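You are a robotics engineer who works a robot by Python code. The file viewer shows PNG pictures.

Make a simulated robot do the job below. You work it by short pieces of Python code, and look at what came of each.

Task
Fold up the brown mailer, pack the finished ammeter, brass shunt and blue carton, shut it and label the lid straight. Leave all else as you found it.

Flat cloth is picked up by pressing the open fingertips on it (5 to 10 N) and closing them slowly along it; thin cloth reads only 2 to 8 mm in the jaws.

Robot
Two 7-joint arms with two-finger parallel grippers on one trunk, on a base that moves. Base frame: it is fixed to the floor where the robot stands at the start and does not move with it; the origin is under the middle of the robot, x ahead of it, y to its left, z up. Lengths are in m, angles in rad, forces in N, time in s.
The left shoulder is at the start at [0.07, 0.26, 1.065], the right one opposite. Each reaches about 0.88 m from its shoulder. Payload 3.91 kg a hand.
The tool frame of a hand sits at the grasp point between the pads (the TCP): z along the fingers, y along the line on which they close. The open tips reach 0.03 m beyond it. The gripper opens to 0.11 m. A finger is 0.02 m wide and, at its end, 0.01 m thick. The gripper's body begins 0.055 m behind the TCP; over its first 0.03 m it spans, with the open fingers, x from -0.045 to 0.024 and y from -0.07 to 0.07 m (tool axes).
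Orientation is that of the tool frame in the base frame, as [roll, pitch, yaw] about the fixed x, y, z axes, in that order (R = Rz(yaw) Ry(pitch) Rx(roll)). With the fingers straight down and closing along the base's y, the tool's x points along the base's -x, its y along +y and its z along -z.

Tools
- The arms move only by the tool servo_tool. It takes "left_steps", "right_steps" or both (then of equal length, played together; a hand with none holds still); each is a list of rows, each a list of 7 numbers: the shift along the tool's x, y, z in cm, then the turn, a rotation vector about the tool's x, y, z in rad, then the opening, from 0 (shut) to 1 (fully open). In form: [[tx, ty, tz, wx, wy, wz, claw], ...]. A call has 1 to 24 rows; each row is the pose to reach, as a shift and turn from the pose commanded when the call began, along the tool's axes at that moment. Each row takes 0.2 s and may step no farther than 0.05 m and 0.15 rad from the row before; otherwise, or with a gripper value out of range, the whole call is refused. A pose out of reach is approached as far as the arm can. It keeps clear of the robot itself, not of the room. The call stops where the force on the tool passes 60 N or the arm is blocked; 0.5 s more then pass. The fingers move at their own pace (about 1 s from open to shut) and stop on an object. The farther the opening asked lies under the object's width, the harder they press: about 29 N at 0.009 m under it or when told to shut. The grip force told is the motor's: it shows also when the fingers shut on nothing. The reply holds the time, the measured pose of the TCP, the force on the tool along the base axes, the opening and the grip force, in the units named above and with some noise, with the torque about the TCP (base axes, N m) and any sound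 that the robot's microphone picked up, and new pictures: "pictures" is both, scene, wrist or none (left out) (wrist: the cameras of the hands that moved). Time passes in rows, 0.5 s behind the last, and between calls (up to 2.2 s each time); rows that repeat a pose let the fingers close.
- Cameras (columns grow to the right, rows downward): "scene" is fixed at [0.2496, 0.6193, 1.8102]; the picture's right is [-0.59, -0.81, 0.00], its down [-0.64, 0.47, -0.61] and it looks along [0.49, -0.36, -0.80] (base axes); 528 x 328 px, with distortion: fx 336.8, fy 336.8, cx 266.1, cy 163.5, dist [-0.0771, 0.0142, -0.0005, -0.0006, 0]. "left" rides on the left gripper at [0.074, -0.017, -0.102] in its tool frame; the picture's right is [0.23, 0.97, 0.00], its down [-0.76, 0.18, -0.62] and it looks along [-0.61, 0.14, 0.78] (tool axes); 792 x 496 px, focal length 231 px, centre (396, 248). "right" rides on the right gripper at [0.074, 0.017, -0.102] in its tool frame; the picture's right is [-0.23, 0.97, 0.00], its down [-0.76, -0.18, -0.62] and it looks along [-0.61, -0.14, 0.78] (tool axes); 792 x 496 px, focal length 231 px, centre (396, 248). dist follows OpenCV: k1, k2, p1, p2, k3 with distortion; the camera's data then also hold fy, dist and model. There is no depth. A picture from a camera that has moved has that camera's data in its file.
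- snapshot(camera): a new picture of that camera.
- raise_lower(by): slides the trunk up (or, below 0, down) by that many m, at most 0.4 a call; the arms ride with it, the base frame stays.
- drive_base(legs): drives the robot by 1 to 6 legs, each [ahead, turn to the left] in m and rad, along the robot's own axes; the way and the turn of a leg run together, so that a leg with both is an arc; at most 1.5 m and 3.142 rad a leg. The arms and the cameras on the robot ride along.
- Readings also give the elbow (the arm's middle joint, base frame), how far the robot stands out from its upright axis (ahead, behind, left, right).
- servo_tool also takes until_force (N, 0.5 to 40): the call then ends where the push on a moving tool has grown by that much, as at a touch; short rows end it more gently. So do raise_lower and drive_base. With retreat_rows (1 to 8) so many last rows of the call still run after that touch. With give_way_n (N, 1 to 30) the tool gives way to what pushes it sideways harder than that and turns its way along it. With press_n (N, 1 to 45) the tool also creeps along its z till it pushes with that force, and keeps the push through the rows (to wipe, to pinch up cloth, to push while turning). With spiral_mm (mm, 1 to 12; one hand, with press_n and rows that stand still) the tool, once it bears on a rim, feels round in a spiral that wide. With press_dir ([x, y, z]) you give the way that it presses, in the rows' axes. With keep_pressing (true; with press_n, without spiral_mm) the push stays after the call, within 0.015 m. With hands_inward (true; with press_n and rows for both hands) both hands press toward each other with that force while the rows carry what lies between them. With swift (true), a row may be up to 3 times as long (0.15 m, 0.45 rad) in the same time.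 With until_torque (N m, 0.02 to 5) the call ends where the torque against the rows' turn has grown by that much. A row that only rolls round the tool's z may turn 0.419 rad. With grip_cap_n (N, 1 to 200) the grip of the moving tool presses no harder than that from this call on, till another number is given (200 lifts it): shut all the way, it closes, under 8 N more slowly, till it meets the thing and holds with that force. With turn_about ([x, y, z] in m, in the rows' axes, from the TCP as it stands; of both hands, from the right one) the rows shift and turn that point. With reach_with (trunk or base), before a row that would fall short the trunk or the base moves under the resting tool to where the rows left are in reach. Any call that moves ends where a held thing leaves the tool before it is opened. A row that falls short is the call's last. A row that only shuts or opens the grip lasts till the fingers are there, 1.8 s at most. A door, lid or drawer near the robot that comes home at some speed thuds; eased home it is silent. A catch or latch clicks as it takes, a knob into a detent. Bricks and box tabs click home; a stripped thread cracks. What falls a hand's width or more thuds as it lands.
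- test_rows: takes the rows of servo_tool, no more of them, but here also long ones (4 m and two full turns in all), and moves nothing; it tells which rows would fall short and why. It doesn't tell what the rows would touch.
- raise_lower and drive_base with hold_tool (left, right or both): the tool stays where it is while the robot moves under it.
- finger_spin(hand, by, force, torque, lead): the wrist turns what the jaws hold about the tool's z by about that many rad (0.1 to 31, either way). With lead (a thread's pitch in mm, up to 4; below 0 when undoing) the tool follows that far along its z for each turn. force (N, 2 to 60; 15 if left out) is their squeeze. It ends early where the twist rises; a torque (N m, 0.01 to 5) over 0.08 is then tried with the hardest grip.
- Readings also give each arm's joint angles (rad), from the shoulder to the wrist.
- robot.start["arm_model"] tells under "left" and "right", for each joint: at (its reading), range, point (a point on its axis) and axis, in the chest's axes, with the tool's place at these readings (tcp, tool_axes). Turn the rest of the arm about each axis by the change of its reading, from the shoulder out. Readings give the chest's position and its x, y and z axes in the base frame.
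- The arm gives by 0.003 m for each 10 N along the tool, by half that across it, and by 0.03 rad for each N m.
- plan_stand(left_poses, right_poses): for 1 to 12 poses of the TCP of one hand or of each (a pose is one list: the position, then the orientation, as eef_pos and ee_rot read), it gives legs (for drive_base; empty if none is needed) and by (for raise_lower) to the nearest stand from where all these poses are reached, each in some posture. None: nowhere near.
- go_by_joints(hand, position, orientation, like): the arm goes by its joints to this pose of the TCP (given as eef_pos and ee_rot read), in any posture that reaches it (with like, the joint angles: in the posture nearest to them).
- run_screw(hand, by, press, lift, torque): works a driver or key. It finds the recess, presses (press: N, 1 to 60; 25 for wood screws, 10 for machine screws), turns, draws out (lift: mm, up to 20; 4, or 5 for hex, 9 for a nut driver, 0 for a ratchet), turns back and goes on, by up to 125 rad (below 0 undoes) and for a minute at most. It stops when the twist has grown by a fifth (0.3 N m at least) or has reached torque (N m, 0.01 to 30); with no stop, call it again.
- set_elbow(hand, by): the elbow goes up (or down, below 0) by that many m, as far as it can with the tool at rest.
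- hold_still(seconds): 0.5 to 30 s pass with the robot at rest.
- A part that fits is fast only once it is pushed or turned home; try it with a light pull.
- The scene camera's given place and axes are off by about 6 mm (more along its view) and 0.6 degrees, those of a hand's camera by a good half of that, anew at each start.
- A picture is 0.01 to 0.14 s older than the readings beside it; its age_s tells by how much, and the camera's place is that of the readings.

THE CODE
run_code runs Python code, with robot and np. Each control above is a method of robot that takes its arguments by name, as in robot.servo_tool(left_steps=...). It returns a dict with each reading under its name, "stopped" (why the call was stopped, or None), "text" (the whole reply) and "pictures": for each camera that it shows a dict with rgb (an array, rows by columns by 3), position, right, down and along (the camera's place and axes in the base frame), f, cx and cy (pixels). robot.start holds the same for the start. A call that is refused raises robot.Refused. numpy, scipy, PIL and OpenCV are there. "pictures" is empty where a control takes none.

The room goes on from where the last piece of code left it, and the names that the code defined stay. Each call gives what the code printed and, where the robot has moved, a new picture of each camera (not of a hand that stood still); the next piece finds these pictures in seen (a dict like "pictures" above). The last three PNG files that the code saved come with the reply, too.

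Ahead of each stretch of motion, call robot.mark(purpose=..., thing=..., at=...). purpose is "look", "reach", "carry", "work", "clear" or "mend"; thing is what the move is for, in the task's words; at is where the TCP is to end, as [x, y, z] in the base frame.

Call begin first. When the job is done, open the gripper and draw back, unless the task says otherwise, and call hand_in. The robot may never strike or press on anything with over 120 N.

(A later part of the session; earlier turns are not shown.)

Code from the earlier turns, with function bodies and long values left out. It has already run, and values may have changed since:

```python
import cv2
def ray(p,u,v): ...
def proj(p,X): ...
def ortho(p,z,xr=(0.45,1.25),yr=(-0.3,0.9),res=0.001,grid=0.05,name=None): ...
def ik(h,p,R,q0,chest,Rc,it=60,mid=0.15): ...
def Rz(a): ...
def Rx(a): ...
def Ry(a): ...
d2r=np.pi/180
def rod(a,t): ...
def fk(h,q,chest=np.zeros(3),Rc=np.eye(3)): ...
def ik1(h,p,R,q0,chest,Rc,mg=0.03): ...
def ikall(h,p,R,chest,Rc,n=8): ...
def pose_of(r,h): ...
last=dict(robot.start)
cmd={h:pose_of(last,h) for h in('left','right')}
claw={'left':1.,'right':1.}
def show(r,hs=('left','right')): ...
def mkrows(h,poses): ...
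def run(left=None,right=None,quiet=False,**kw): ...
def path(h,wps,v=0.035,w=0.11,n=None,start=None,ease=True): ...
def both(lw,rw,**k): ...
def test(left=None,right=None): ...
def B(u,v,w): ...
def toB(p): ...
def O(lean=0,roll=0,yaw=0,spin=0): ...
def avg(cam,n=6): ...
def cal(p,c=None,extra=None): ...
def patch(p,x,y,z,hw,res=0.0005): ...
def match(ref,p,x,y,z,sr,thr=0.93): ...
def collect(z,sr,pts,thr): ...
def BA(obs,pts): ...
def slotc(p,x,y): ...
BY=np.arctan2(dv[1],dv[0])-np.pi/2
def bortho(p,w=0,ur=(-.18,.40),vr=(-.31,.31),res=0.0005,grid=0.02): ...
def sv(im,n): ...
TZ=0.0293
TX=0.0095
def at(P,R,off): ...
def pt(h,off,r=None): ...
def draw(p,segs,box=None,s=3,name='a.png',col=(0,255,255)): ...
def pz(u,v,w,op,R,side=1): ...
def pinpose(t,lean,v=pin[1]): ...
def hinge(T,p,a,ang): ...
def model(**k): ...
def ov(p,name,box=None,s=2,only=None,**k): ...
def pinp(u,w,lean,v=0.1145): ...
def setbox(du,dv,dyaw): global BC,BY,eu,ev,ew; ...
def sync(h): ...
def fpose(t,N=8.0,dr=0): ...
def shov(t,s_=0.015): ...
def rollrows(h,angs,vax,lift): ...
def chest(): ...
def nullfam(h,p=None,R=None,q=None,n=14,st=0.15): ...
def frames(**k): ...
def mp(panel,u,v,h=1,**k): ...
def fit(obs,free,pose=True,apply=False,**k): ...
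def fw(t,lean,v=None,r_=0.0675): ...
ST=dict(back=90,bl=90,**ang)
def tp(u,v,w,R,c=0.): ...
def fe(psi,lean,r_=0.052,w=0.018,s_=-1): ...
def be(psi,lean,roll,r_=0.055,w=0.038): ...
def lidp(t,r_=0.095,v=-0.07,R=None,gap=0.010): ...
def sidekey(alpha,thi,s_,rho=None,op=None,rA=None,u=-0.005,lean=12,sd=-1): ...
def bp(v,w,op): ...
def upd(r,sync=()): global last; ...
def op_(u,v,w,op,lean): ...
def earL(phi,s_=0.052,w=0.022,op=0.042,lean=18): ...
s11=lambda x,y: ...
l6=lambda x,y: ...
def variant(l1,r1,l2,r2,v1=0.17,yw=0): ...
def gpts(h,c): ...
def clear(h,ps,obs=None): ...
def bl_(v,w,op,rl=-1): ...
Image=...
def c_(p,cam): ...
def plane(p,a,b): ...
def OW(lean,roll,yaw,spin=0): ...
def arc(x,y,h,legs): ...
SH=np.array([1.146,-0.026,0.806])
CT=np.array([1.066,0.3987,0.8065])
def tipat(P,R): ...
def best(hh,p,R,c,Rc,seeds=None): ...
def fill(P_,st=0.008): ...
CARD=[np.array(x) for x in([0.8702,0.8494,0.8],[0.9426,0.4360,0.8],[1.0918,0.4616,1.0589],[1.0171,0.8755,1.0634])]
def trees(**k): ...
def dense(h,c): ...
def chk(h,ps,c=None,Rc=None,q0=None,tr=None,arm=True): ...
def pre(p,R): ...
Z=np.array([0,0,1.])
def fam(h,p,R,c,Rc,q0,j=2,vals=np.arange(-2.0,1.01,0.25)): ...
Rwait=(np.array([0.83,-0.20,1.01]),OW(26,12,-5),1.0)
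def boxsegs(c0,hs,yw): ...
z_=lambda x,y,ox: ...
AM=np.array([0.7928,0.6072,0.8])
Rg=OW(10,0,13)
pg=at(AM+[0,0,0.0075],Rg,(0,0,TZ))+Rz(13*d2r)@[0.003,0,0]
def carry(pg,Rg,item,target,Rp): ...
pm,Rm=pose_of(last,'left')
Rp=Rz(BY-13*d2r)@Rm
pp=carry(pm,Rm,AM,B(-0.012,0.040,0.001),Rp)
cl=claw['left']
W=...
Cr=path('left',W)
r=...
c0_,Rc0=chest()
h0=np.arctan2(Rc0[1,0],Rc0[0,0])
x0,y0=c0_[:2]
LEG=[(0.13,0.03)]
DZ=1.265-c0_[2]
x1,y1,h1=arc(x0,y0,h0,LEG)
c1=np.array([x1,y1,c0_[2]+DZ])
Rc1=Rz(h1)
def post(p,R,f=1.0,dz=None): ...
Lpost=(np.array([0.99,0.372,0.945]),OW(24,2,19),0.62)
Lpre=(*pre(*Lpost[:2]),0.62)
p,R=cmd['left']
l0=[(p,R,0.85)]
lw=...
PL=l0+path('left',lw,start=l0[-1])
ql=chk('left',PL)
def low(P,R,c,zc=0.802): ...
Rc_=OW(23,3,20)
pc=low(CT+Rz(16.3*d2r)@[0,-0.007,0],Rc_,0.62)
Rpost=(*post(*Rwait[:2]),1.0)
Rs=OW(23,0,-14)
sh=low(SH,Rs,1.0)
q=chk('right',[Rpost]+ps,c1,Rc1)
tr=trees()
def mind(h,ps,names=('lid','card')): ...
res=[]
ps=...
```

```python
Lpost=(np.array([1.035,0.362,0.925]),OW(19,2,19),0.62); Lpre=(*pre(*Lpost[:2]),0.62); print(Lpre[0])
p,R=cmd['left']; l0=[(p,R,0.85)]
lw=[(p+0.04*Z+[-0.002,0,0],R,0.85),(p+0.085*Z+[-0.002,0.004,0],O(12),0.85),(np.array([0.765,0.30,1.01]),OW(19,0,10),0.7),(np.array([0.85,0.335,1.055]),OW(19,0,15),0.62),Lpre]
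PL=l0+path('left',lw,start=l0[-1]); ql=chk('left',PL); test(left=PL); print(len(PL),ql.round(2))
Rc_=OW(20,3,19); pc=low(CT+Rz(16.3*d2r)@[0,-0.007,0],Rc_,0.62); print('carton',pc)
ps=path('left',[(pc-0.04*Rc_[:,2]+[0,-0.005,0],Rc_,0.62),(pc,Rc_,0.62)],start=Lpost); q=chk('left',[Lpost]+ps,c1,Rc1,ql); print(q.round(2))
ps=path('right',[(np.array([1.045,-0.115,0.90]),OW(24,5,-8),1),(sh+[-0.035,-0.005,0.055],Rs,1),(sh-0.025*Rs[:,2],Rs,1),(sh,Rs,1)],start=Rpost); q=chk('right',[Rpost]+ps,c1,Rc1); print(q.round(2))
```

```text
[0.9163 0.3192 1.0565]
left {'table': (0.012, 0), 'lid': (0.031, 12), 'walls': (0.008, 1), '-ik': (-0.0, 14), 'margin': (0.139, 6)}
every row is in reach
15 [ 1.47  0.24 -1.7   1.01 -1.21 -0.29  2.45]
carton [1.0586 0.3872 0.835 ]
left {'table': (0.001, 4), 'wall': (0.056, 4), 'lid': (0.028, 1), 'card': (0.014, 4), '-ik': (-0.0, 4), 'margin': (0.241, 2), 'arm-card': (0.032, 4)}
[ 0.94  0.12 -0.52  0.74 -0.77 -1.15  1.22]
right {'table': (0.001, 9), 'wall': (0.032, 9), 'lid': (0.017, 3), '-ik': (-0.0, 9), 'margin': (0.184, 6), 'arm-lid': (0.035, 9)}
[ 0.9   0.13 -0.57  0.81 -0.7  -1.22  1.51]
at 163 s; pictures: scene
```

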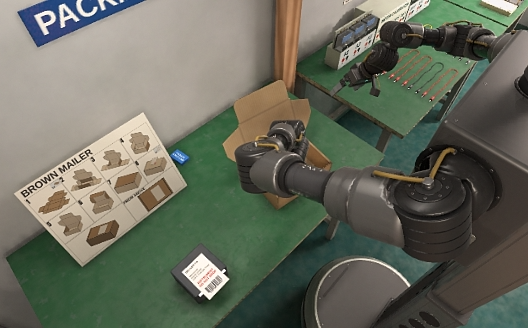

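```python
robot.mark(purpose='clear',thing='finished ammeter',at=PL[5][0].tolist())
r=run(left=PL[:6]); La2=avg('left',2)
if not r['stopped']:
    robot.mark(purpose='reach',thing='blue carton',at=PL[-1][0].tolist())
    r=run(left=PL[6:])
def ride(f,**k):
    ca,Ra_=chest(); r=f(**k); upd(r); cb,Rb_=chest(); Q=Rb_@Ra_.T
    for h in cmd: cmd[h]=(Q@(cmd[h][0]-ca)+cb,Q@cmd[h][1])
    show(r); print(cb,last['robot x, y, heading']); return r
if not r['stopped']:
    robot.mark(purpose='reach',thing='brass shunt and blue carton',at=(Lpost[0]-[0,0,DZ]).tolist())
    r=ride(robot.drive_base,legs=[list(LEG[0])])
Image.fromarray(La2['rgb']).save('/tmp/a.png')
```

```text
t 164.8 stopped: None
 left: p [0.7328 0.1901 0.9579] err mm [-1.7 -1.9 -0. ] rot err 0.008 F [0.6, -0.5, -0.3] M [0.03, 0.02, 0.01] w 0.089 g 0.0 q [ 1.24  0.25 -1.72  1.67 -1.29 -0.57  2.82]
  > left joints allow a turn about the tool's z of: [6.109, -0.175]
  > stops so far: 1
t 167.9 stopped: None
 left: p [0.9165 0.3174 1.0561] err mm [ 0.2 -1.8 -0.4] rot err 0.009 F [0.1, 0.1, 0.6] M [0.01, 0.02, 0.01] w 0.0682 g 0.0 q [ 1.45  0.24 -1.65  1.   -1.24 -0.33  2.44]
  > left joints allow a turn about the tool's z of: [5.934, -0.873]
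  > stops so far: 1
t 169.9 stopped: None
 left: p [1.0348 0.3604 1.0577] err mm [-0.2 -2.9  1.1] rot err 0.010 F [-0.6, 0.0, -0.1] M [0.01, 0.01, 0.0] w 0.0682 g 0.1 q [ 1.45  0.24 -1.65  1.   -1.24 -0.33  2.44]
 right: p [ 0.9651 -0.1614  1.0092] err mm [ 0.3 -3.1 -0.6] rot err 0.009 F [0.2, -0.6, -0.2] M [0.0, -0.03, 0.01] w 0.11 g 0.0 q [ 0.8   0.87 -0.97  1.92 -1.23 -0.75  2.53]
  > stops so far: 1
[0.3869 0.0446 1.395 ] [0.387, 0.0415, 0.192]
at 170 s; pictures: scene, right, left, a.png
```

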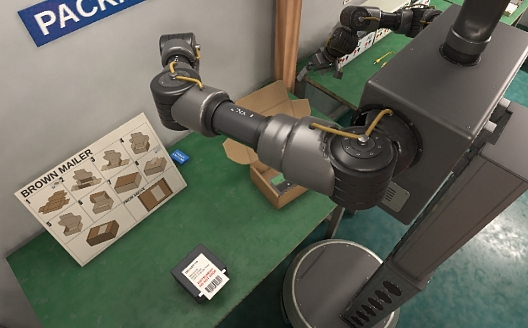

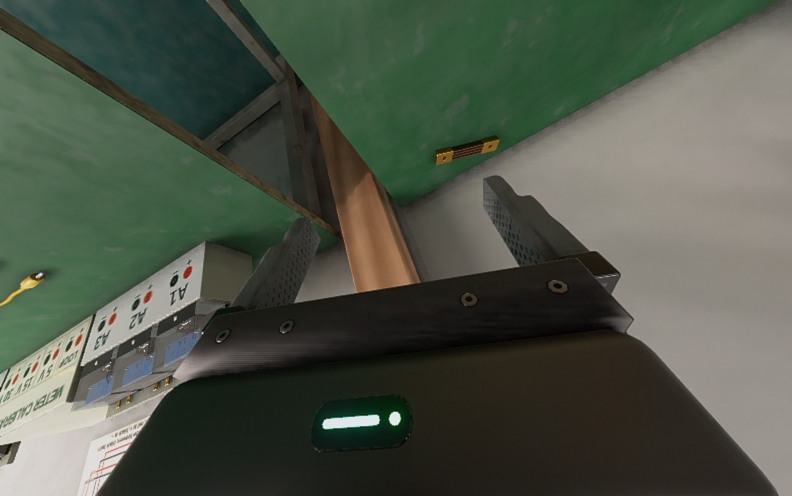

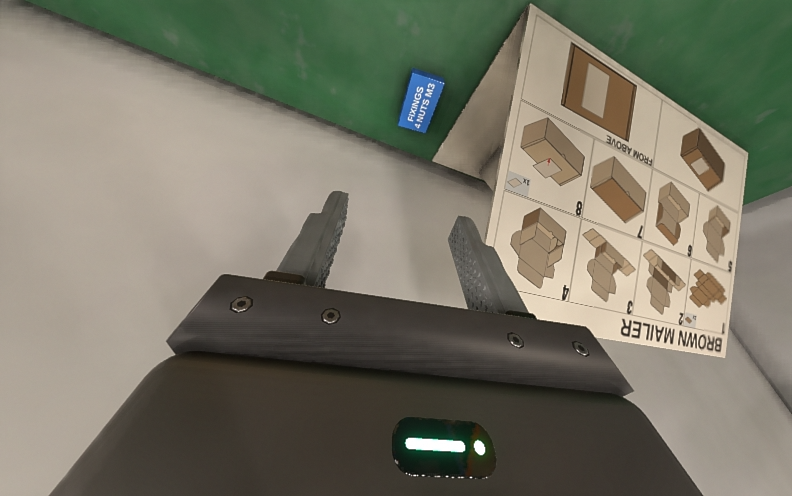

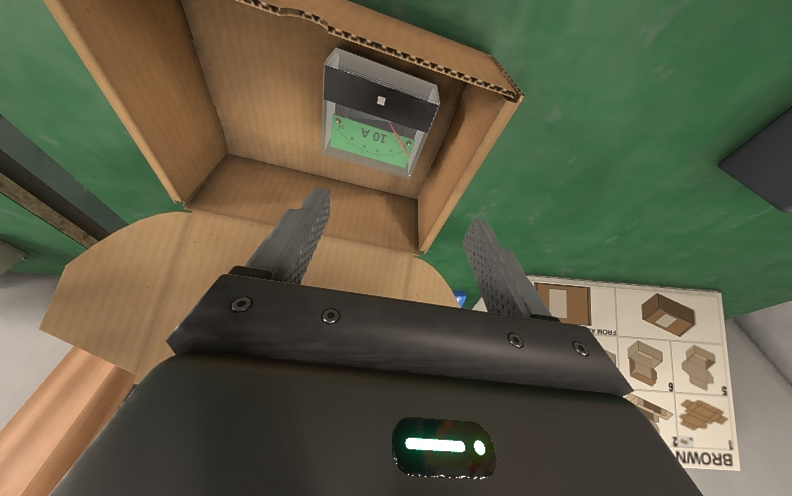

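```python
Lc=avg('left',8); Rs1=avg('right',8); sc=avg('scene',3); csc=cal(sc)
cb,Rb_=chest()
for lat in (0.15,0.18):
  for u,v in ((408,225),(378,206),(352,100),(428,143)):
    o,d=ray(csc,u,v); t=(lat-(o-cb)@Rb_[:,1])/(d@Rb_[:,1]); print(lat,(u,v),(Rb_.T@(o+t*d-cb)).round(3))
# rectify card
c=cal(Lc); ex=CARD[1]-CARD[0]; ey=CARD[0]-CARD[3]; Wd,Hd=1680,1200
U,V_=np.meshgrid(np.linspace(0,1,Wd),np.linspace(0,1,Hd)); Pn=CARD[3]+U.reshape(-1,1)*ex+V_.reshape(-1,1)*ey
uv=proj(c,Pn).reshape(Hd,Wd,2).astype(np.float32)-0.5
Image.fromarray(cv2.remap(Lc['rgb'],uv[...,0],uv[...,1],cv2.INTER_CUBIC)).save('/tmp/a.png')
a=ortho(cal(Rs1),0.812,(1.10,1.19),(-0.10,0.05),res=0.000125,grid=0.01); Image.fromarray(a).save('/tmp/b.png')
a=ortho(c,0.813,(1.01,1.12),(0.35,0.47),res=0.000125,grid=0.01); Image.fromarray(a).save('/tmp/c.png')
```

```text
0.15 (408, 225) [-0.039  0.15  -0.212]
0.15 (378, 206) [ 0.033  0.15  -0.216]
0.15 (352, 100) [0.159 0.15  0.012]
0.15 (428, 143) [0.012 0.15  0.012]
0.18 (408, 225) [-0.038  0.18  -0.169]
0.18 (378, 206) [ 0.029  0.18  -0.173]
0.18 (352, 100) [0.146 0.18  0.04 ]
0.18 (428, 143) [0.009 0.18  0.039]
at 170 s; pictures: a.png, b.png, c.png
```

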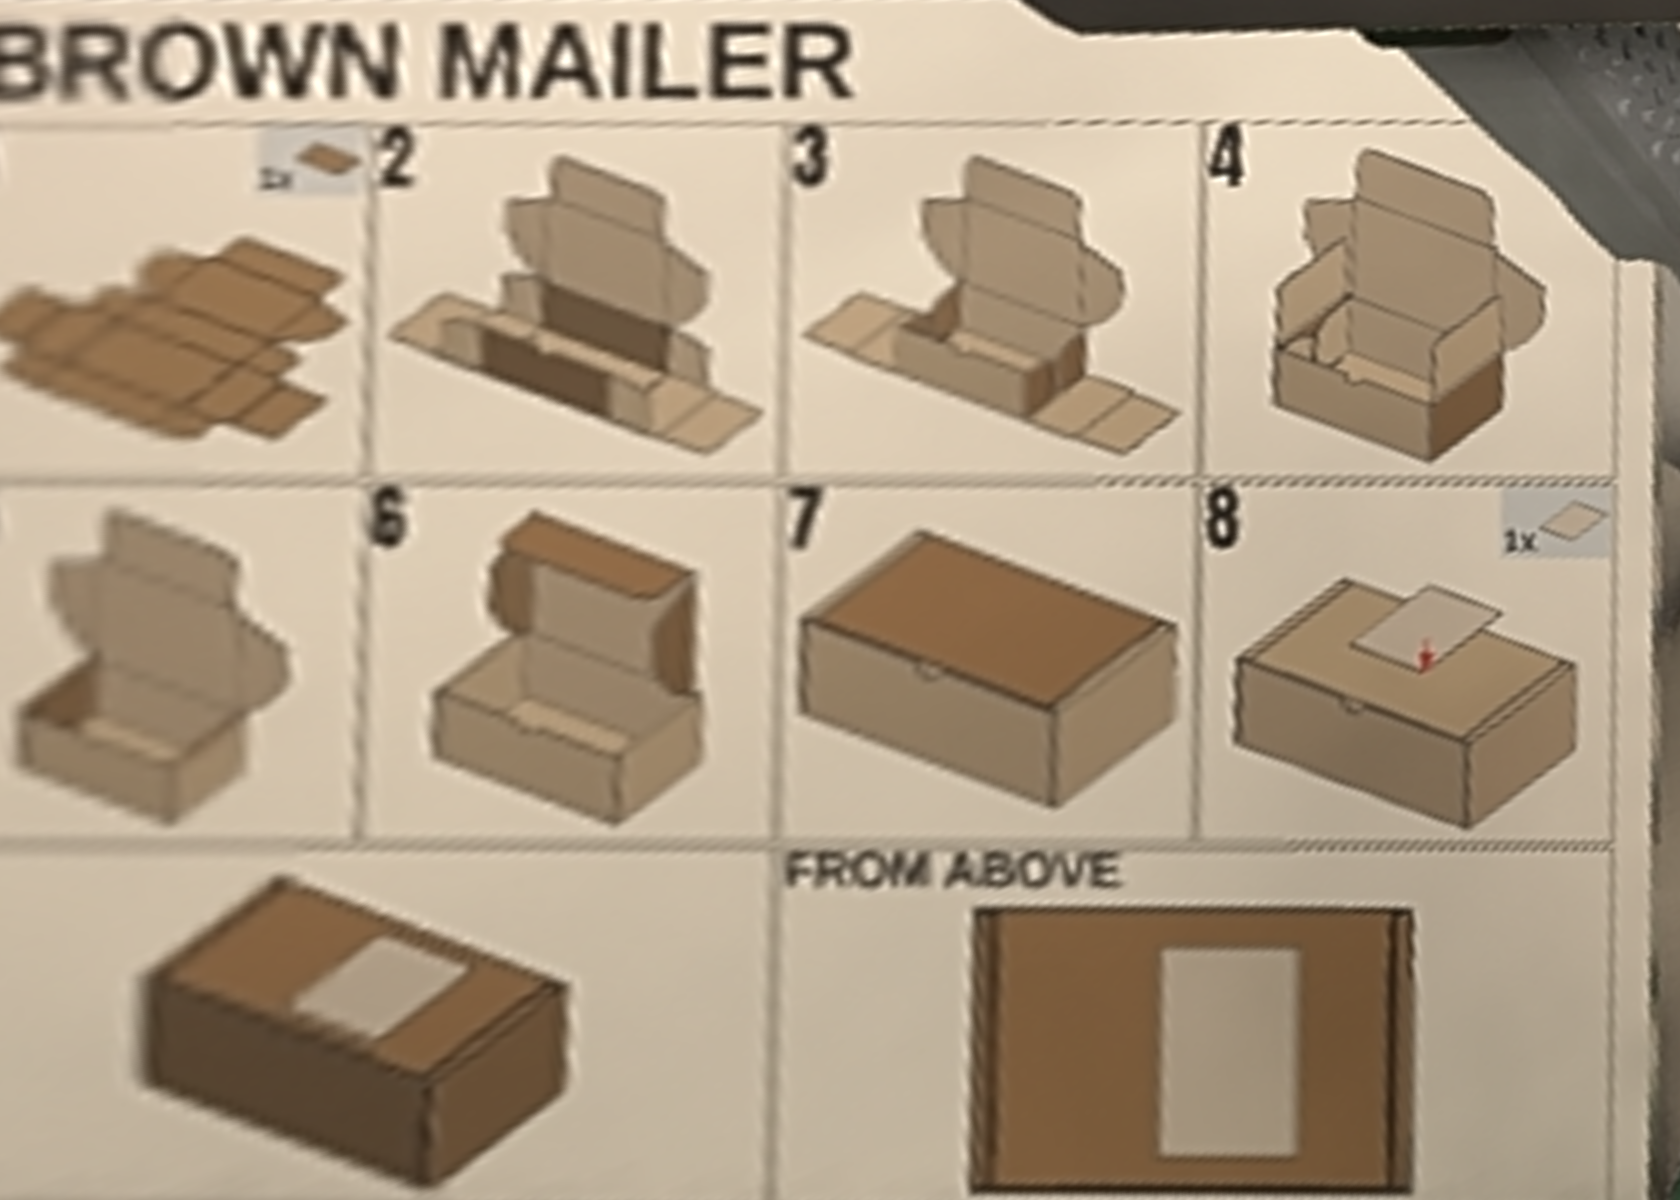

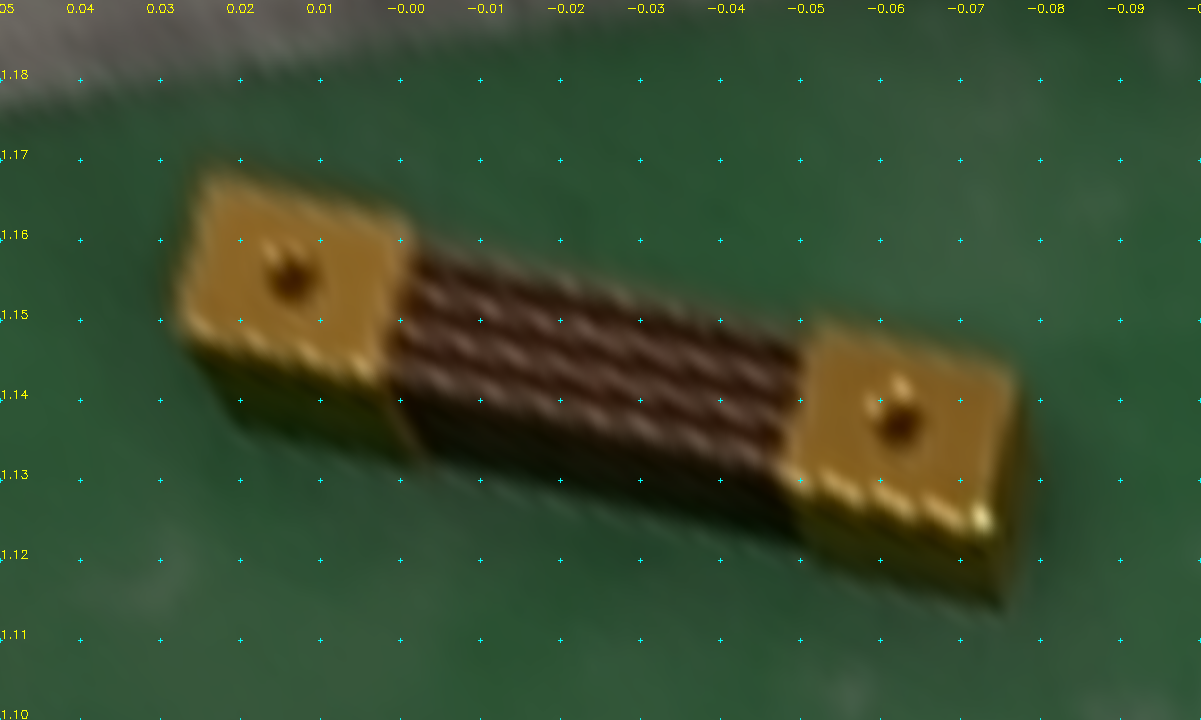

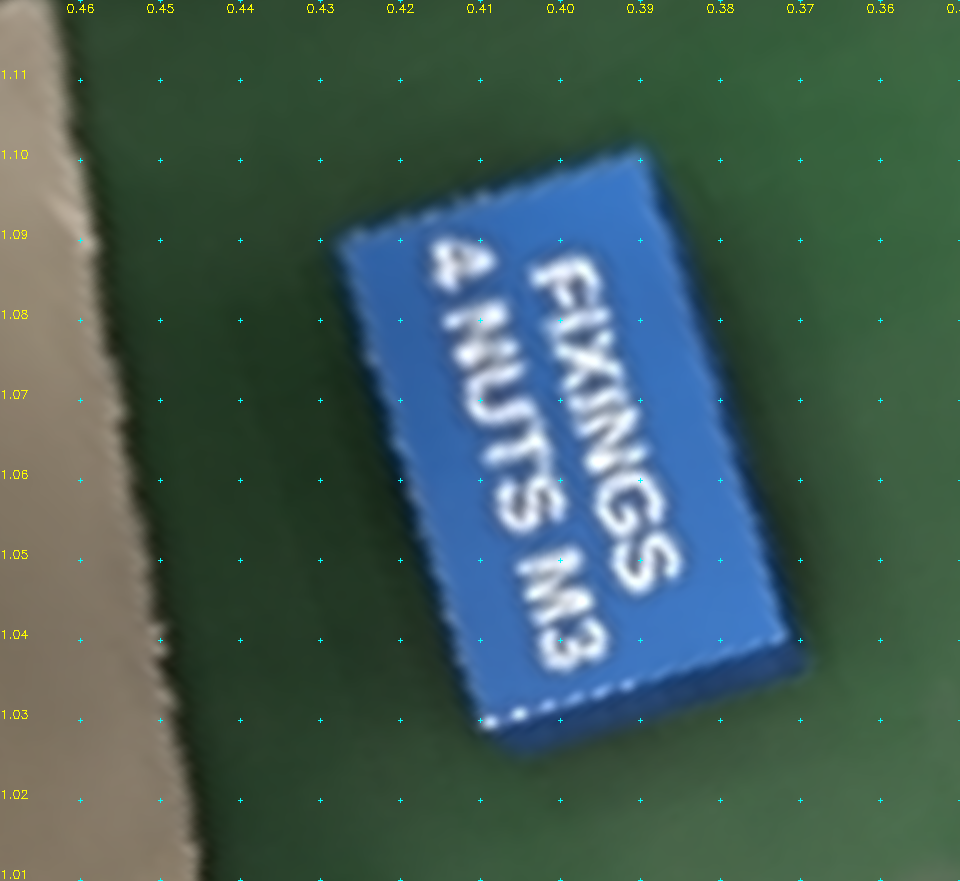

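```python
SH=np.array([1.146,-0.0245,0.806]); CT=np.array([1.0652,0.3995,0.8065])
robot.mark(purpose='reach',thing='brass shunt and blue carton',at=(cmd['right'][0]+[0,0,-0.13]).tolist())
r=ride(robot.raise_lower,by=-0.13)
Rs=OW(22,0,-13.4); sh=low(SH,Rs,1.0); Rc_=OW(20,3,19); pc=low(CT+Rz(16.3*d2r)@[0,-0.007,0],Rc_,0.62)
rw=[(np.array([1.045,-0.12,0.90]),OW(24,5,-8),1),(sh+[-0.03,-0.012,0.055],Rs,1),(sh-0.022*Rs[:,2],Rs,1)]
PR=path('right',rw); print(len(PR)); chk('right',PR); test(right=PR+[(sh,Rs,1)])
PL=path('left',[(pc-0.05*Rc_[:,2]+[0,-0.01,0],Rc_,0.62),(pc-0.022*Rc_[:,2],Rc_,0.62)],n=len(PR)); chk('left',PL); test(left=PL+[(pc,Rc_,0.62)])
```

```text
t 172.1 stopped: None
 left: p [1.0357 0.3615 0.9264] err mm [-1.4 -1.1 -0.9] rot err 0.007 F [-0.2, -0.1, -0.4] M [-0.01, -0.02, -0.03] w 0.0682 g 0.1 q [ 1.45  0.24 -1.64  1.   -1.24 -0.33  2.44]
 right: p [ 0.966  -0.161   0.8794] err mm [-0.8 -2.  -1.3] rot err 0.008 F [0.0, -0.2, -0.7] M [0.03, -0.01, 0.05] w 0.11 g 0.0 q [ 0.8   0.87 -0.97  1.92 -1.23 -0.75  2.52]
  > stops so far: 1
[0.3892 0.044  1.2663] [0.387, 0.0415, 0.192]
8
right {'table': (0.022, 7), 'wall': (0.038, 7), 'lid': (0.017, 2), '-ik': (-0.0, 7), 'margin': (0.186, 5), 'arm-lid': (0.036, 7)}
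every row is in reach
left {'table': (0.022, 7), 'lid': (0.026, 2), 'card': (0.012, 7), '-ik': (-0.0, 7), 'margin': (0.257, 3), 'arm-card': (0.04, 7)}
every row is in reach
at 172 s; pictures: scene, right, left
```

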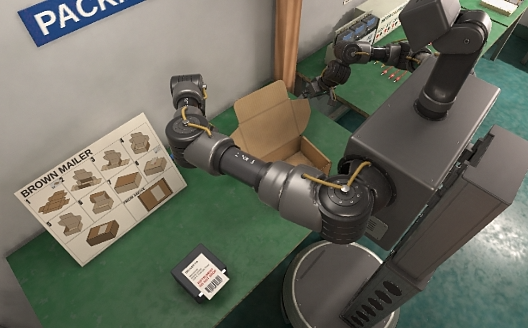

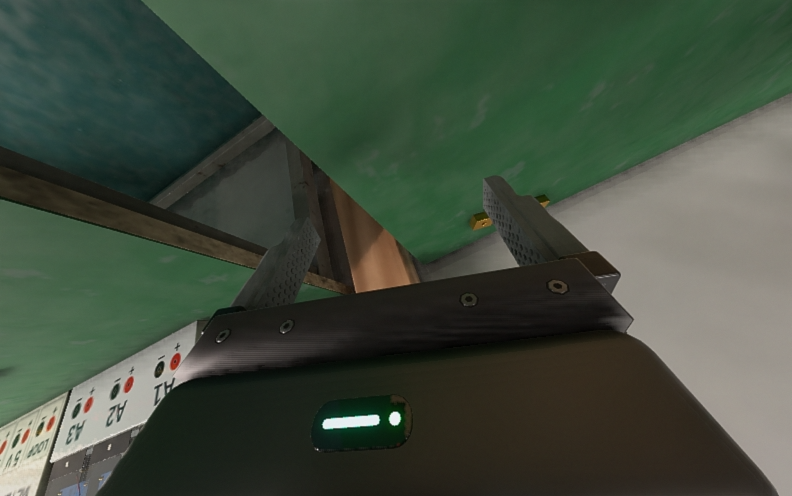

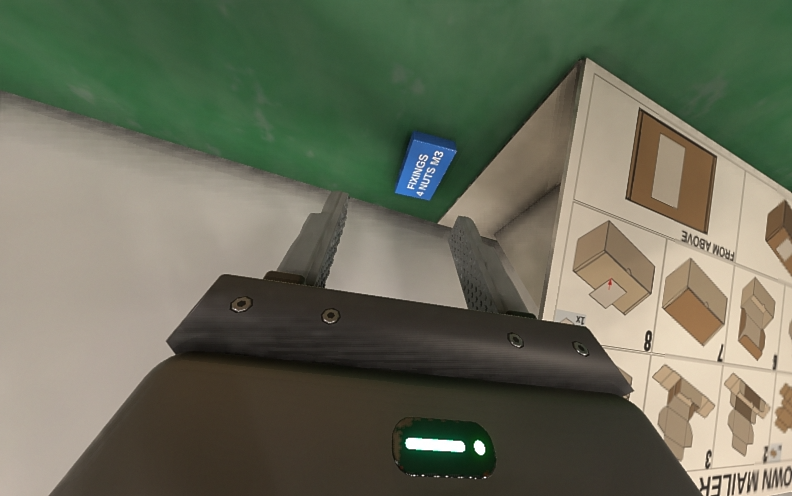

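```python
robot.mark(purpose='reach',thing='brass shunt and blue carton',at=PR[-1][0].tolist())
r=run(left=PL,right=PR)
Rs2=avg('right',6); Lc2=avg('left',4)
def reltool(h,P):
    p,R=pose_of(last,h); return (R.T@(np.array(P)-p)*1e3).round(1)
c=cal(Rs2)
a=ortho(c,0.812,(1.10,1.19),(-0.11,0.06),res=0.000125,grid=0.01); Image.fromarray(a).save('/tmp/a.png')
p,R=pose_of(last,'right'); o=last['right_width']/2
segs=[np.array([p+R@[x,s*o,z] for x,z in((TX,0),(TX,TZ),(-TX,TZ),(-TX,0))]) for s in(1,-1)]+boxsegs(SH,np.array([0.010,0.052,0.006]),-13.4)
draw(Rs2,segs,(260,130,560,300),5,'/tmp/b.png'); print(reltool('right',SH),reltool('left',CT))
```

```text
t 174.4 stopped: None
 left: p [1.0507 0.3827 0.8546] err mm [-0.4 -1.8 -1.1] rot err 0.010 F [-0.2, 0.2, -0.3] M [0.05, -0.01, 0.03] w 0.0682 g 0.0 q [ 1.34  0.18 -1.71  0.76 -1.05 -0.3   2.26]
 right: p [ 1.1258 -0.0224  0.8506] err mm [-1.7 -2.3 -2.5] rot err 0.009 F [-0.7, 0.7, -0.1] M [-0.02, -0.03, -0.02] w 0.11 g 0.0 q [ 1.23  0.18 -1.36  0.72 -1.12 -0.61  2.34]
  > left joints allow a turn about the tool's z of: [5.76, -4.014]
  > right joints allow a turn about the tool's z of: [3.665, -6.109]
  > stops so far: 1
[-2.3  2.9 48.9] [-1.   8.3 52.3]
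at 174 s; pictures: scene, right, left, a.png, b.png
```

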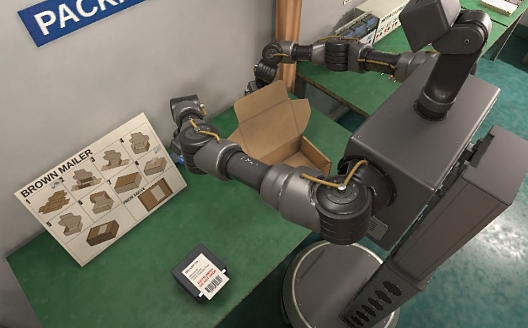

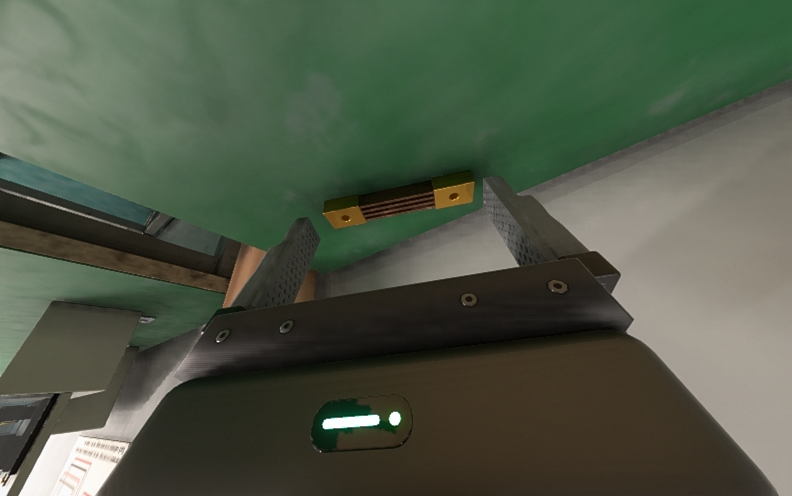

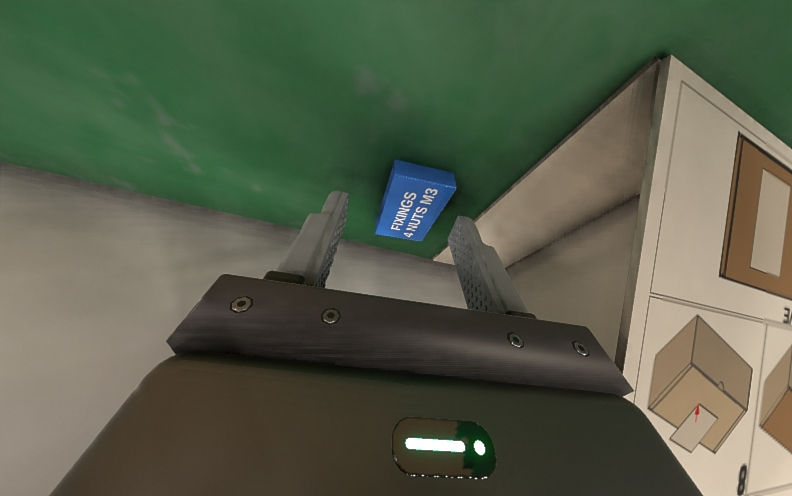

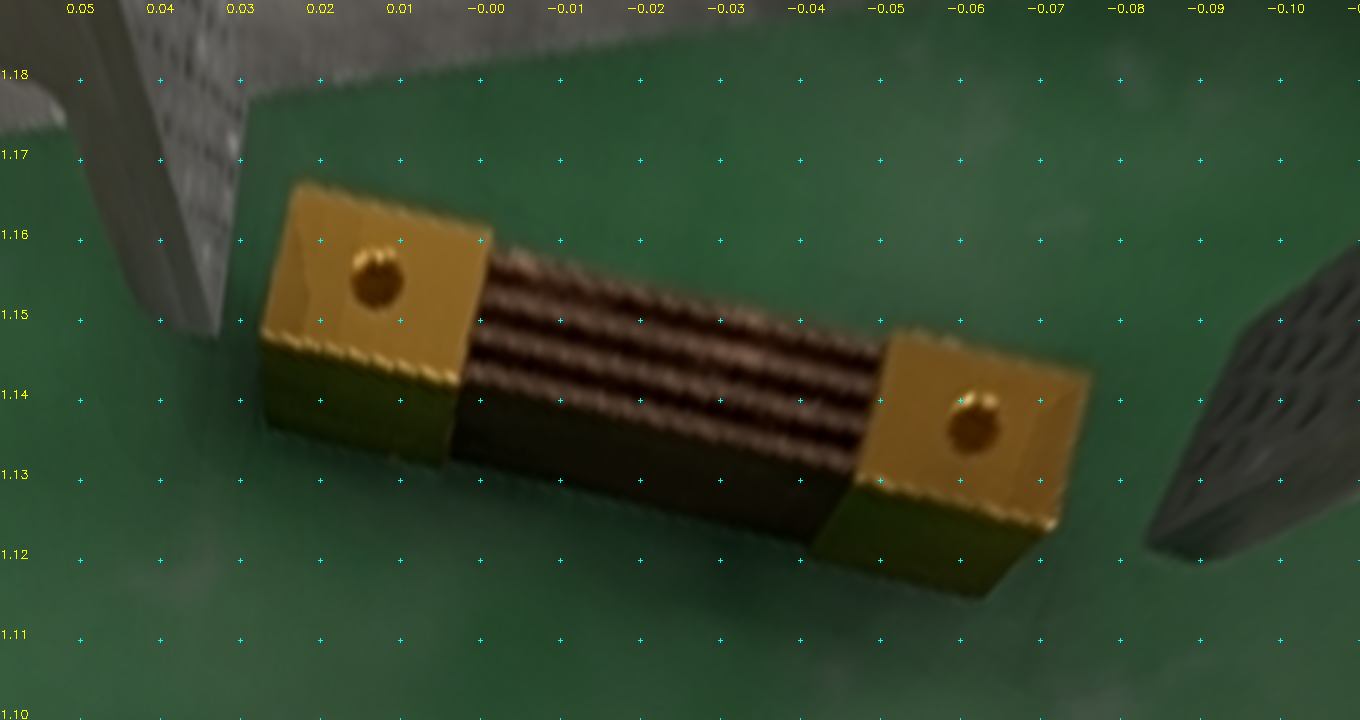

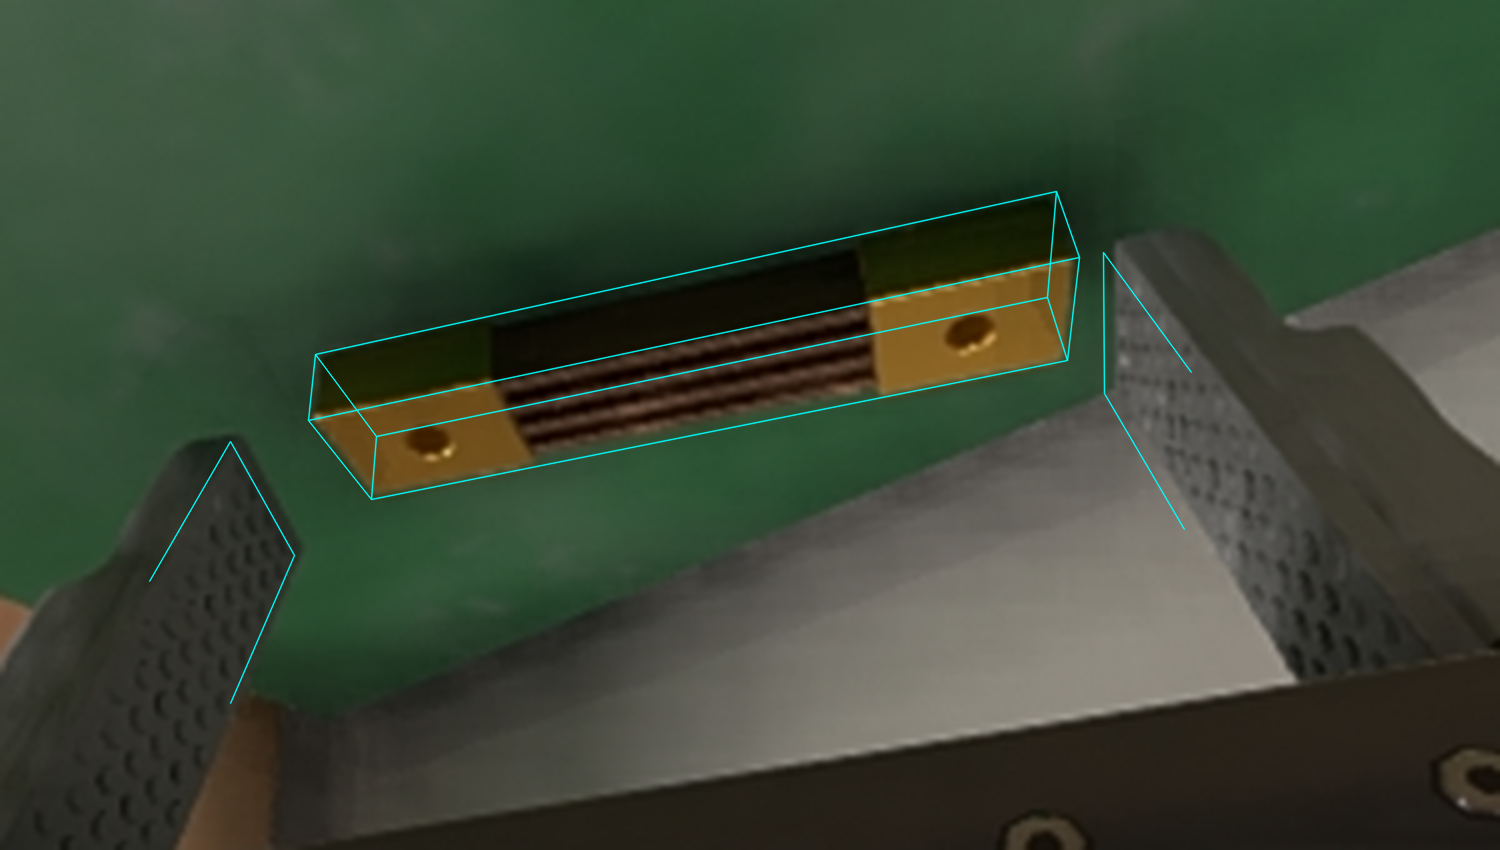

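```python
SH=np.array([1.1452,-0.0248,0.806]); sh=low(SH,Rs,1.0)
er=pose_of(last,'right')[0]-cmd['right'][0]; el=pose_of(last,'left')[0]-cmd['left'][0]
gr=sh-er; gl=low(CT+Rz(16.3*d2r)@[0,-0.005,0],Rc_,0.62)-el
PR=[(gr-d*Rs[:,2],Rs,1) for d in (0.017,0.011,0.005,0.0)]; PL=[(gl-d*Rc_[:,2],Rc_,0.62) for d in (0.017,0.011,0.005,0.0)]
robot.mark(purpose='reach',thing='brass shunt and blue carton',at=sh.tolist())
r=run(left=PL,right=PR,until_force=5)
print(reltool('right',SH),reltool('left',CT))
if not r['stopped']:
    r=run(left=[(gl,Rc_,0.25)],right=[(gr,Rs,0.83)],grip_cap_n=20)
```

```text
t 175.8 stopped: None
 left: p [1.0569 0.3898 0.8355] err mm [-0.7 -1.9 -0.6] rot err 0.010 F [0.8, 0.8, 0.2] M [0.04, 0.04, 0.01] w 0.0682 g 0.0 q [ 1.31  0.13 -1.73  0.63 -0.99 -0.26  2.18]
 right: p [ 1.135  -0.0218  0.8319] err mm [-1.4 -1.8 -3.3] rot err 0.008 F [0.3, -0.3, 2.4] M [0.11, -0.06, -0.01] w 0.11 g 0.1 q [ 1.21  0.13 -1.38  0.58 -1.03 -0.57  2.24]
  > left joints allow a turn about the tool's z of: [5.76, -5.411]
  > right joints allow a turn about the tool's z of: [4.363, -6.109]
  > stops so far: 1
[-0.3 -0.5 28. ] [-0.1  4.7 31.3]
t 177.7 stopped: None
 left: p [1.0567 0.3898 0.8354] err mm [-0.9 -1.9 -0.7] rot err 0.010 F [-0.3, 0.1, 0.6] M [-0.01, 0.0, -0.02] w 0.0389 g 16.9 q [ 1.31  0.14 -1.73  0.64 -0.99 -0.26  2.19]
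 right: p [ 1.1354 -0.0213  0.8318] err mm [-1.  -1.3 -3.4] rot err 0.004 F [-0.1, -0.3, 2.7] M [0.14, -0.11, 0.01] w 0.1036 g 17.2 q [ 1.21  0.13 -1.38  0.58 -1.03 -0.56  2.24]
  > left joints allow a turn about the tool's z of: [5.76, -5.411]
  > right joints allow a turn about the tool's z of: [4.363, -6.109]
  > stops so far: 1
at 178 s; pictures: scene, right, left
```

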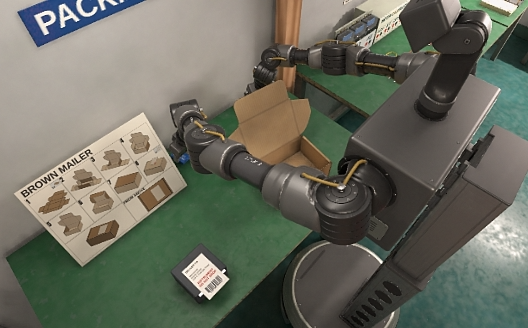

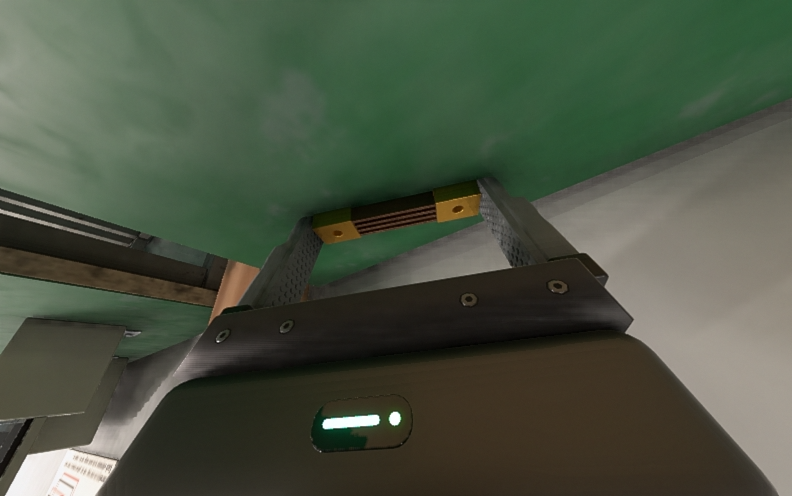

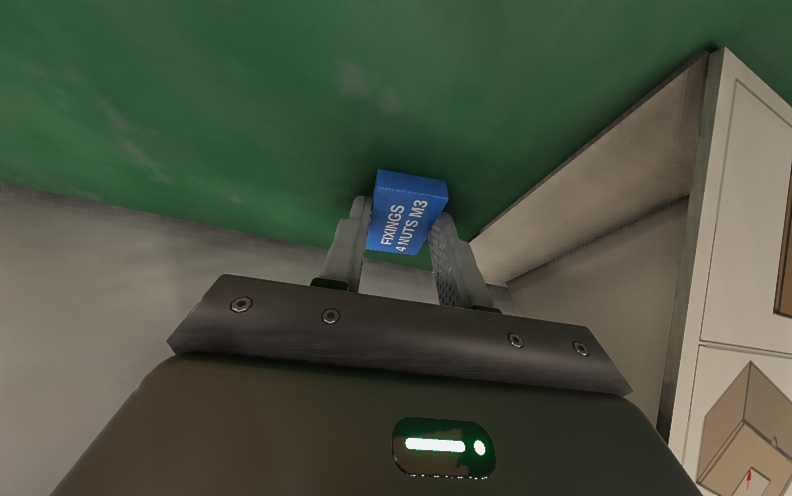

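```python
pS_m,RS_m=pose_of(last,'right'); pC_m,RC_m=pose_of(last,'left')
def LID(phi,s,n,v,hu=0.0765):
    a=phi*d2r; return B(hu-s*np.sin(a)-n*np.cos(a),v,0.083+s*np.cos(a)-n*np.sin(a))
def tipP(P,R): return at(P,R,(0,0,TZ))
def RL(al,yaw,sg): return OW(90-al,0,yaw,90*sg)
print('tool y for sg=1',RL(0,0,1)[:,1].round(2),'x',RL(0,0,1)[:,0].round(2))
K={}
for h,sg in(('left',1),('right',-1)):
    K[h[0]+'F0']=(h,LID(-29,0.092,-0.022,sg*0.168,0.082),O(5,-sg*48))
    K[h[0]+'F1']=(h,LID(-5,0.097,0.048,sg*0.108),O(15,-sg*48))
    K[h[0]+'F2']=(h,LID(46,0.097,0.048,sg*0.108),O(25,-sg*48))
K['rT0']=('right',LID(44,0.213,-0.01,-0.01),O(22,35)); K['rT1']=('right',B(-0.068,-0.01,0.10),O(25,35))
K['lP0']=('left',LID(46,0.07,-0.005,0.04),O(5,-35)); K['lP1']=('left',B(-0.03,0.03,0.085),O(10,-25))
K['pS']=('right',B(0.054,0,0.006),O(16)); K['pSu']=('right',B(0.03,-0.03,0.115),O(22,15)); K['pC']=('left',B(0,-0.044,0.006),O(16)); K['pCu']=('left',B(0,-0.02,0.115),O(20,-10))
for sg in(1,-1):
    K['lab%d'%sg]=('left',np.array([0.553,0.548,0.875]),RL(2,11.5,sg)); K['put%d'%sg]=('left',B(-0.046,-0.019,0.10),RL(8,0,sg))
SEED=[np.array(x) for x in([0.77,0.23,-1.27,1.41,-1.33,-0.97,2.64],[0.6,0.3,-0.5,1.5,-0.3,-1.3,0.6],[-0.3,0.4,0,1.5,0,0.3,1.5],[-0.3,0.4,0,1.5,0,0.3,-1.5])]
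xs,ys,hs_=0.388,0.0435,0.194
for legs,z in (([(-0.13,-0.03)],1.39),([(-0.13,-0.2)],1.39),([(-0.17,-0.1)],1.39),([(-0.17,-0.1)],1.32),([(-0.2,0.0)],1.30)):
    x,y,h=arc(xs,ys,hs_,legs); o=[]
    for n,(hh,P,R) in K.items():
        q,e,mg,pts=best(hh,tipP(P,R),R,np.array([x,y,z]),Rz(h),SEED[:2] if n[:3] not in('lab','put') else SEED[1:]); o.append('%s %s'%(n,'%.2f'%mg if e<0.001 else 'X%.0f'%(e*1e3)))
    print(legs,z,np.round([x,y,h],3),' | '.join(o))
```

```text
tool y for sg=1 [0. 0. 1.] x [-0.  1. -0.]
[(-0.13, -0.03)] 1.39 [0.26  0.02  0.164] lF0 0.41 | lF1 0.63 | lF2 0.76 | rF0 0.59 | rF1 0.62 | rF2 0.55 | rT0 0.29 | rT1 0.60 | lP0 0.52 | lP1 0.51 | pS 0.31 | pSu 0.36 | pC 0.38 | pCu 0.32 | lab1 0.67 | put1 0.45 | lab-1 0.55 | put-1 0.43
[(-0.13, -0.2)] 1.39 [ 0.259  0.031 -0.006] lF0 0.58 | lF1 0.67 | lF2 0.66 | rF0 0.57 | rF1 0.61 | rF2 0.67 | rT0 0.24 | rT1 0.59 | lP0 0.54 | lP1 0.53 | pS 0.13 | pSu 0.32 | pC 0.49 | pCu 0.38 | lab1 0.49 | put1 0.44 | lab-1 0.45 | put-1 0.43
[(-0.17, -0.1)] 1.39 [0.22  0.019 0.094] lF0 X5 | lF1 0.62 | lF2 0.75 | rF0 0.57 | rF1 0.60 | rF2 0.71 | rT0 0.22 | rT1 0.61 | lP0 0.52 | lP1 0.51 | pS 0.16 | pSu 0.40 | pC 0.41 | pCu 0.34 | lab1 0.68 | put1 0.45 | lab-1 0.54 | put-1 0.43
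[(-0.17, -0.1)] 1.32 [0.22  0.019 0.094] lF0 0.45 | lF1 0.59 | lF2 0.68 | rF0 0.53 | rF1 0.47 | rF2 0.52 | rT0 0.12 | rT1 0.50 | lP0 0.49 | lP1 0.47 | pS 0.20 | pSu 0.23 | pC 0.31 | pCu 0.22 | lab1 0.59 | put1 0.46 | lab-1 0.52 | put-1 0.45
[(-0.2, 0.0)] 1.3 [0.192 0.005 0.194] lF0 X23 | lF1 0.56 | lF2 0.67 | rF0 0.53 | rF1 0.41 | rF2 0.49 | rT0 0.07 | rT1 0.36 | lP0 0.47 | lP1 0.46 | pS 0.26 | pSu 0.28 | pC 0.23 | pCu 0.30 | lab1 0.76 | put1 0.46 | lab-1 0.60 | put-1 0.45
at 178 s; pictures: none, as the robot has not moved
```

```python
cl,cr=claw['left'],claw['right']
Lup=(np.array([1.035,0.362,0.94]),OW(19,2,17),cl); Rup=(np.array([0.975,-0.165,0.885]),OW(24,12,-5),cr)
lw=[(gl-0.04*Rc_[:,2]+[0,-0.008,0],Rc_,cl),Lup]
rw=[(gr+[-0.010,0,0.025],Rs,cr),(gr+[-0.035,-0.025,0.055],Rs,cr),(np.array([1.045,-0.125,0.895]),OW(23,6,-8),cr),Rup]
a=both(lw,rw); chk('left',[(p,R,0.36) for p,R,c in a['left']]); chk('right',[(p,R,0.95) for p,R,c in a['right']]); test(**a)
robot.mark(purpose='carry',thing='brass shunt and blue carton',at=Rup[0].tolist())
r=run(**a)
```

```text
left {'table': (0.01, 0), 'lid': (0.027, 5), 'card': (0.011, 0), '-ik': (-0.0, 8), 'margin': (0.285, 8), 'arm-lid': (0.029, 7), 'arm-card': (0.032, 0)}
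right {'table': (0.022, 0), 'wall': (0.037, 0), 'lid': (0.024, 5), '-ik': (-0.0, 8), 'margin': (0.234, 8), 'arm-lid': (-0.005, 3)}
every row is in reach
t 180.0 stopped: None
 left: p [1.0339 0.3591 0.9385] err mm [-1.1 -2.9 -1.5] rot err 0.008 F [0.2, 0.5, -0.7] M [0.0, 0.0, -0.01] w 0.0389 g 17.1 q [ 1.46  0.25 -1.63  1.04 -1.26 -0.32  2.42]
 right: p [ 0.9737 -0.1695  0.8828] err mm [-1.3 -4.5 -2.2] rot err 0.009 F [0.2, -0.6, -1.5] M [0.0, 0.02, -0.02] w 0.1036 g 17.1 q [ 0.98  0.92 -1.21  1.89 -1.14 -0.65  2.6 ]
  > left joints allow a turn about the tool's z of: [5.934, -0.698]
  > right joints allow a turn about the tool's z of: [0.349, -5.76]
  > stops so far: 1
at 180 s; pictures: scene, right, left
```

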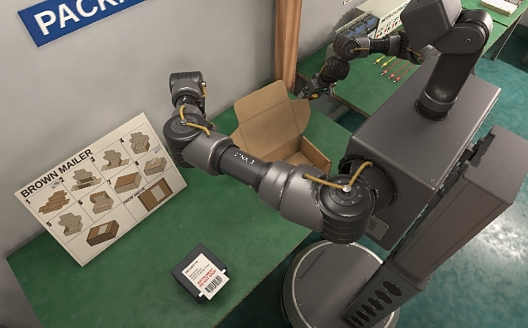

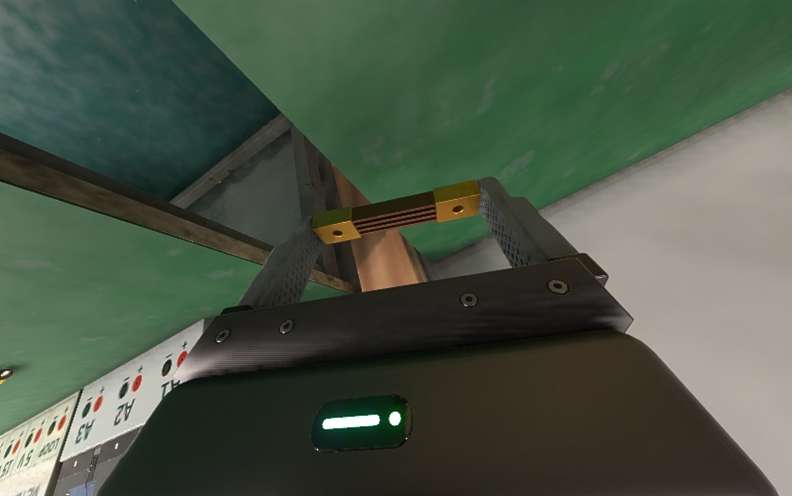

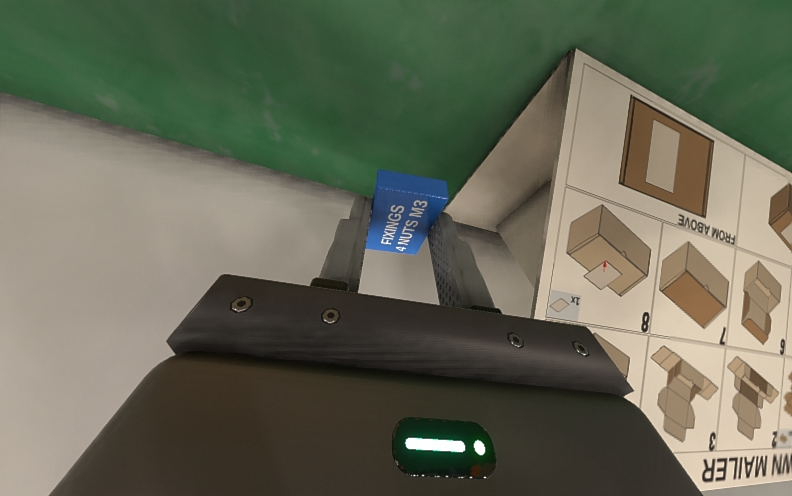

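```python
robot.mark(purpose='carry',thing='brass shunt and blue carton',at=[0.84,-0.21,1.01])
r=ride(robot.raise_lower,by=0.125)
if not r['stopped']: r=ride(robot.drive_base,legs=[[-0.13,-0.03]])
sync('left'); sync('right')
Lx=avg('left',3); Rx_=avg('right',3)
ov(Rx_,'/tmp/a.png',(450,0,792,300),3,only=('lid','tuck','dl','dr'),**ST)
draw(La2,boxsegs(B(-0.014,0.0412,0.022),np.array([0.034,0.043,0.021]),BY/d2r),(150,0,560,260),3,'/tmp/b.png')
```

```text
t 182.2 stopped: None
 left: p [1.0354 0.3592 1.0625] err mm [-1.  -3.6 -0.2] rot err 0.007 F [-0.4, 0.4, 0.4] M [0.0, -0.02, 0.01] w 0.0389 g 16.8 q [ 1.47  0.25 -1.64  1.04 -1.25 -0.32  2.43]
 right: p [ 0.9746 -0.1669  1.0075] err mm [-1.8 -2.7 -0.4] rot err 0.012 F [1.0, -0.5, -1.6] M [0.02, -0.01, 0.01] w 0.1036 g 16.8 q [ 0.97  0.91 -1.2   1.89 -1.15 -0.65  2.6 ]
  > stops so far: 1
[0.39   0.0444 1.3903] [0.387, 0.0415, 0.192]
t 183.8 stopped: None
 left: p [0.9128 0.3155 1.0658] err mm [-1.9 -3.   0.8] rot err 0.007 F [-0.5, -0.3, -0.2] M [0.02, -0.03, 0.01] w 0.0389 g 17.1 q [ 1.47  0.25 -1.64  1.04 -1.25 -0.32  2.43]
 right: p [ 0.8375 -0.2104  1.0106] err mm [-1.  -4.   1.1] rot err 0.009 F [-0.7, -0.7, -0.8] M [0.03, 0.01, -0.01] w 0.1036 g 17.5 q [ 0.97  0.91 -1.2   1.89 -1.16 -0.65  2.6 ]
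  > stops so far: 1
[0.2576 0.0201 1.3901] [0.2621, 0.0187, 0.167]
at 184 s; pictures: scene, right, left, a.png, b.png
```

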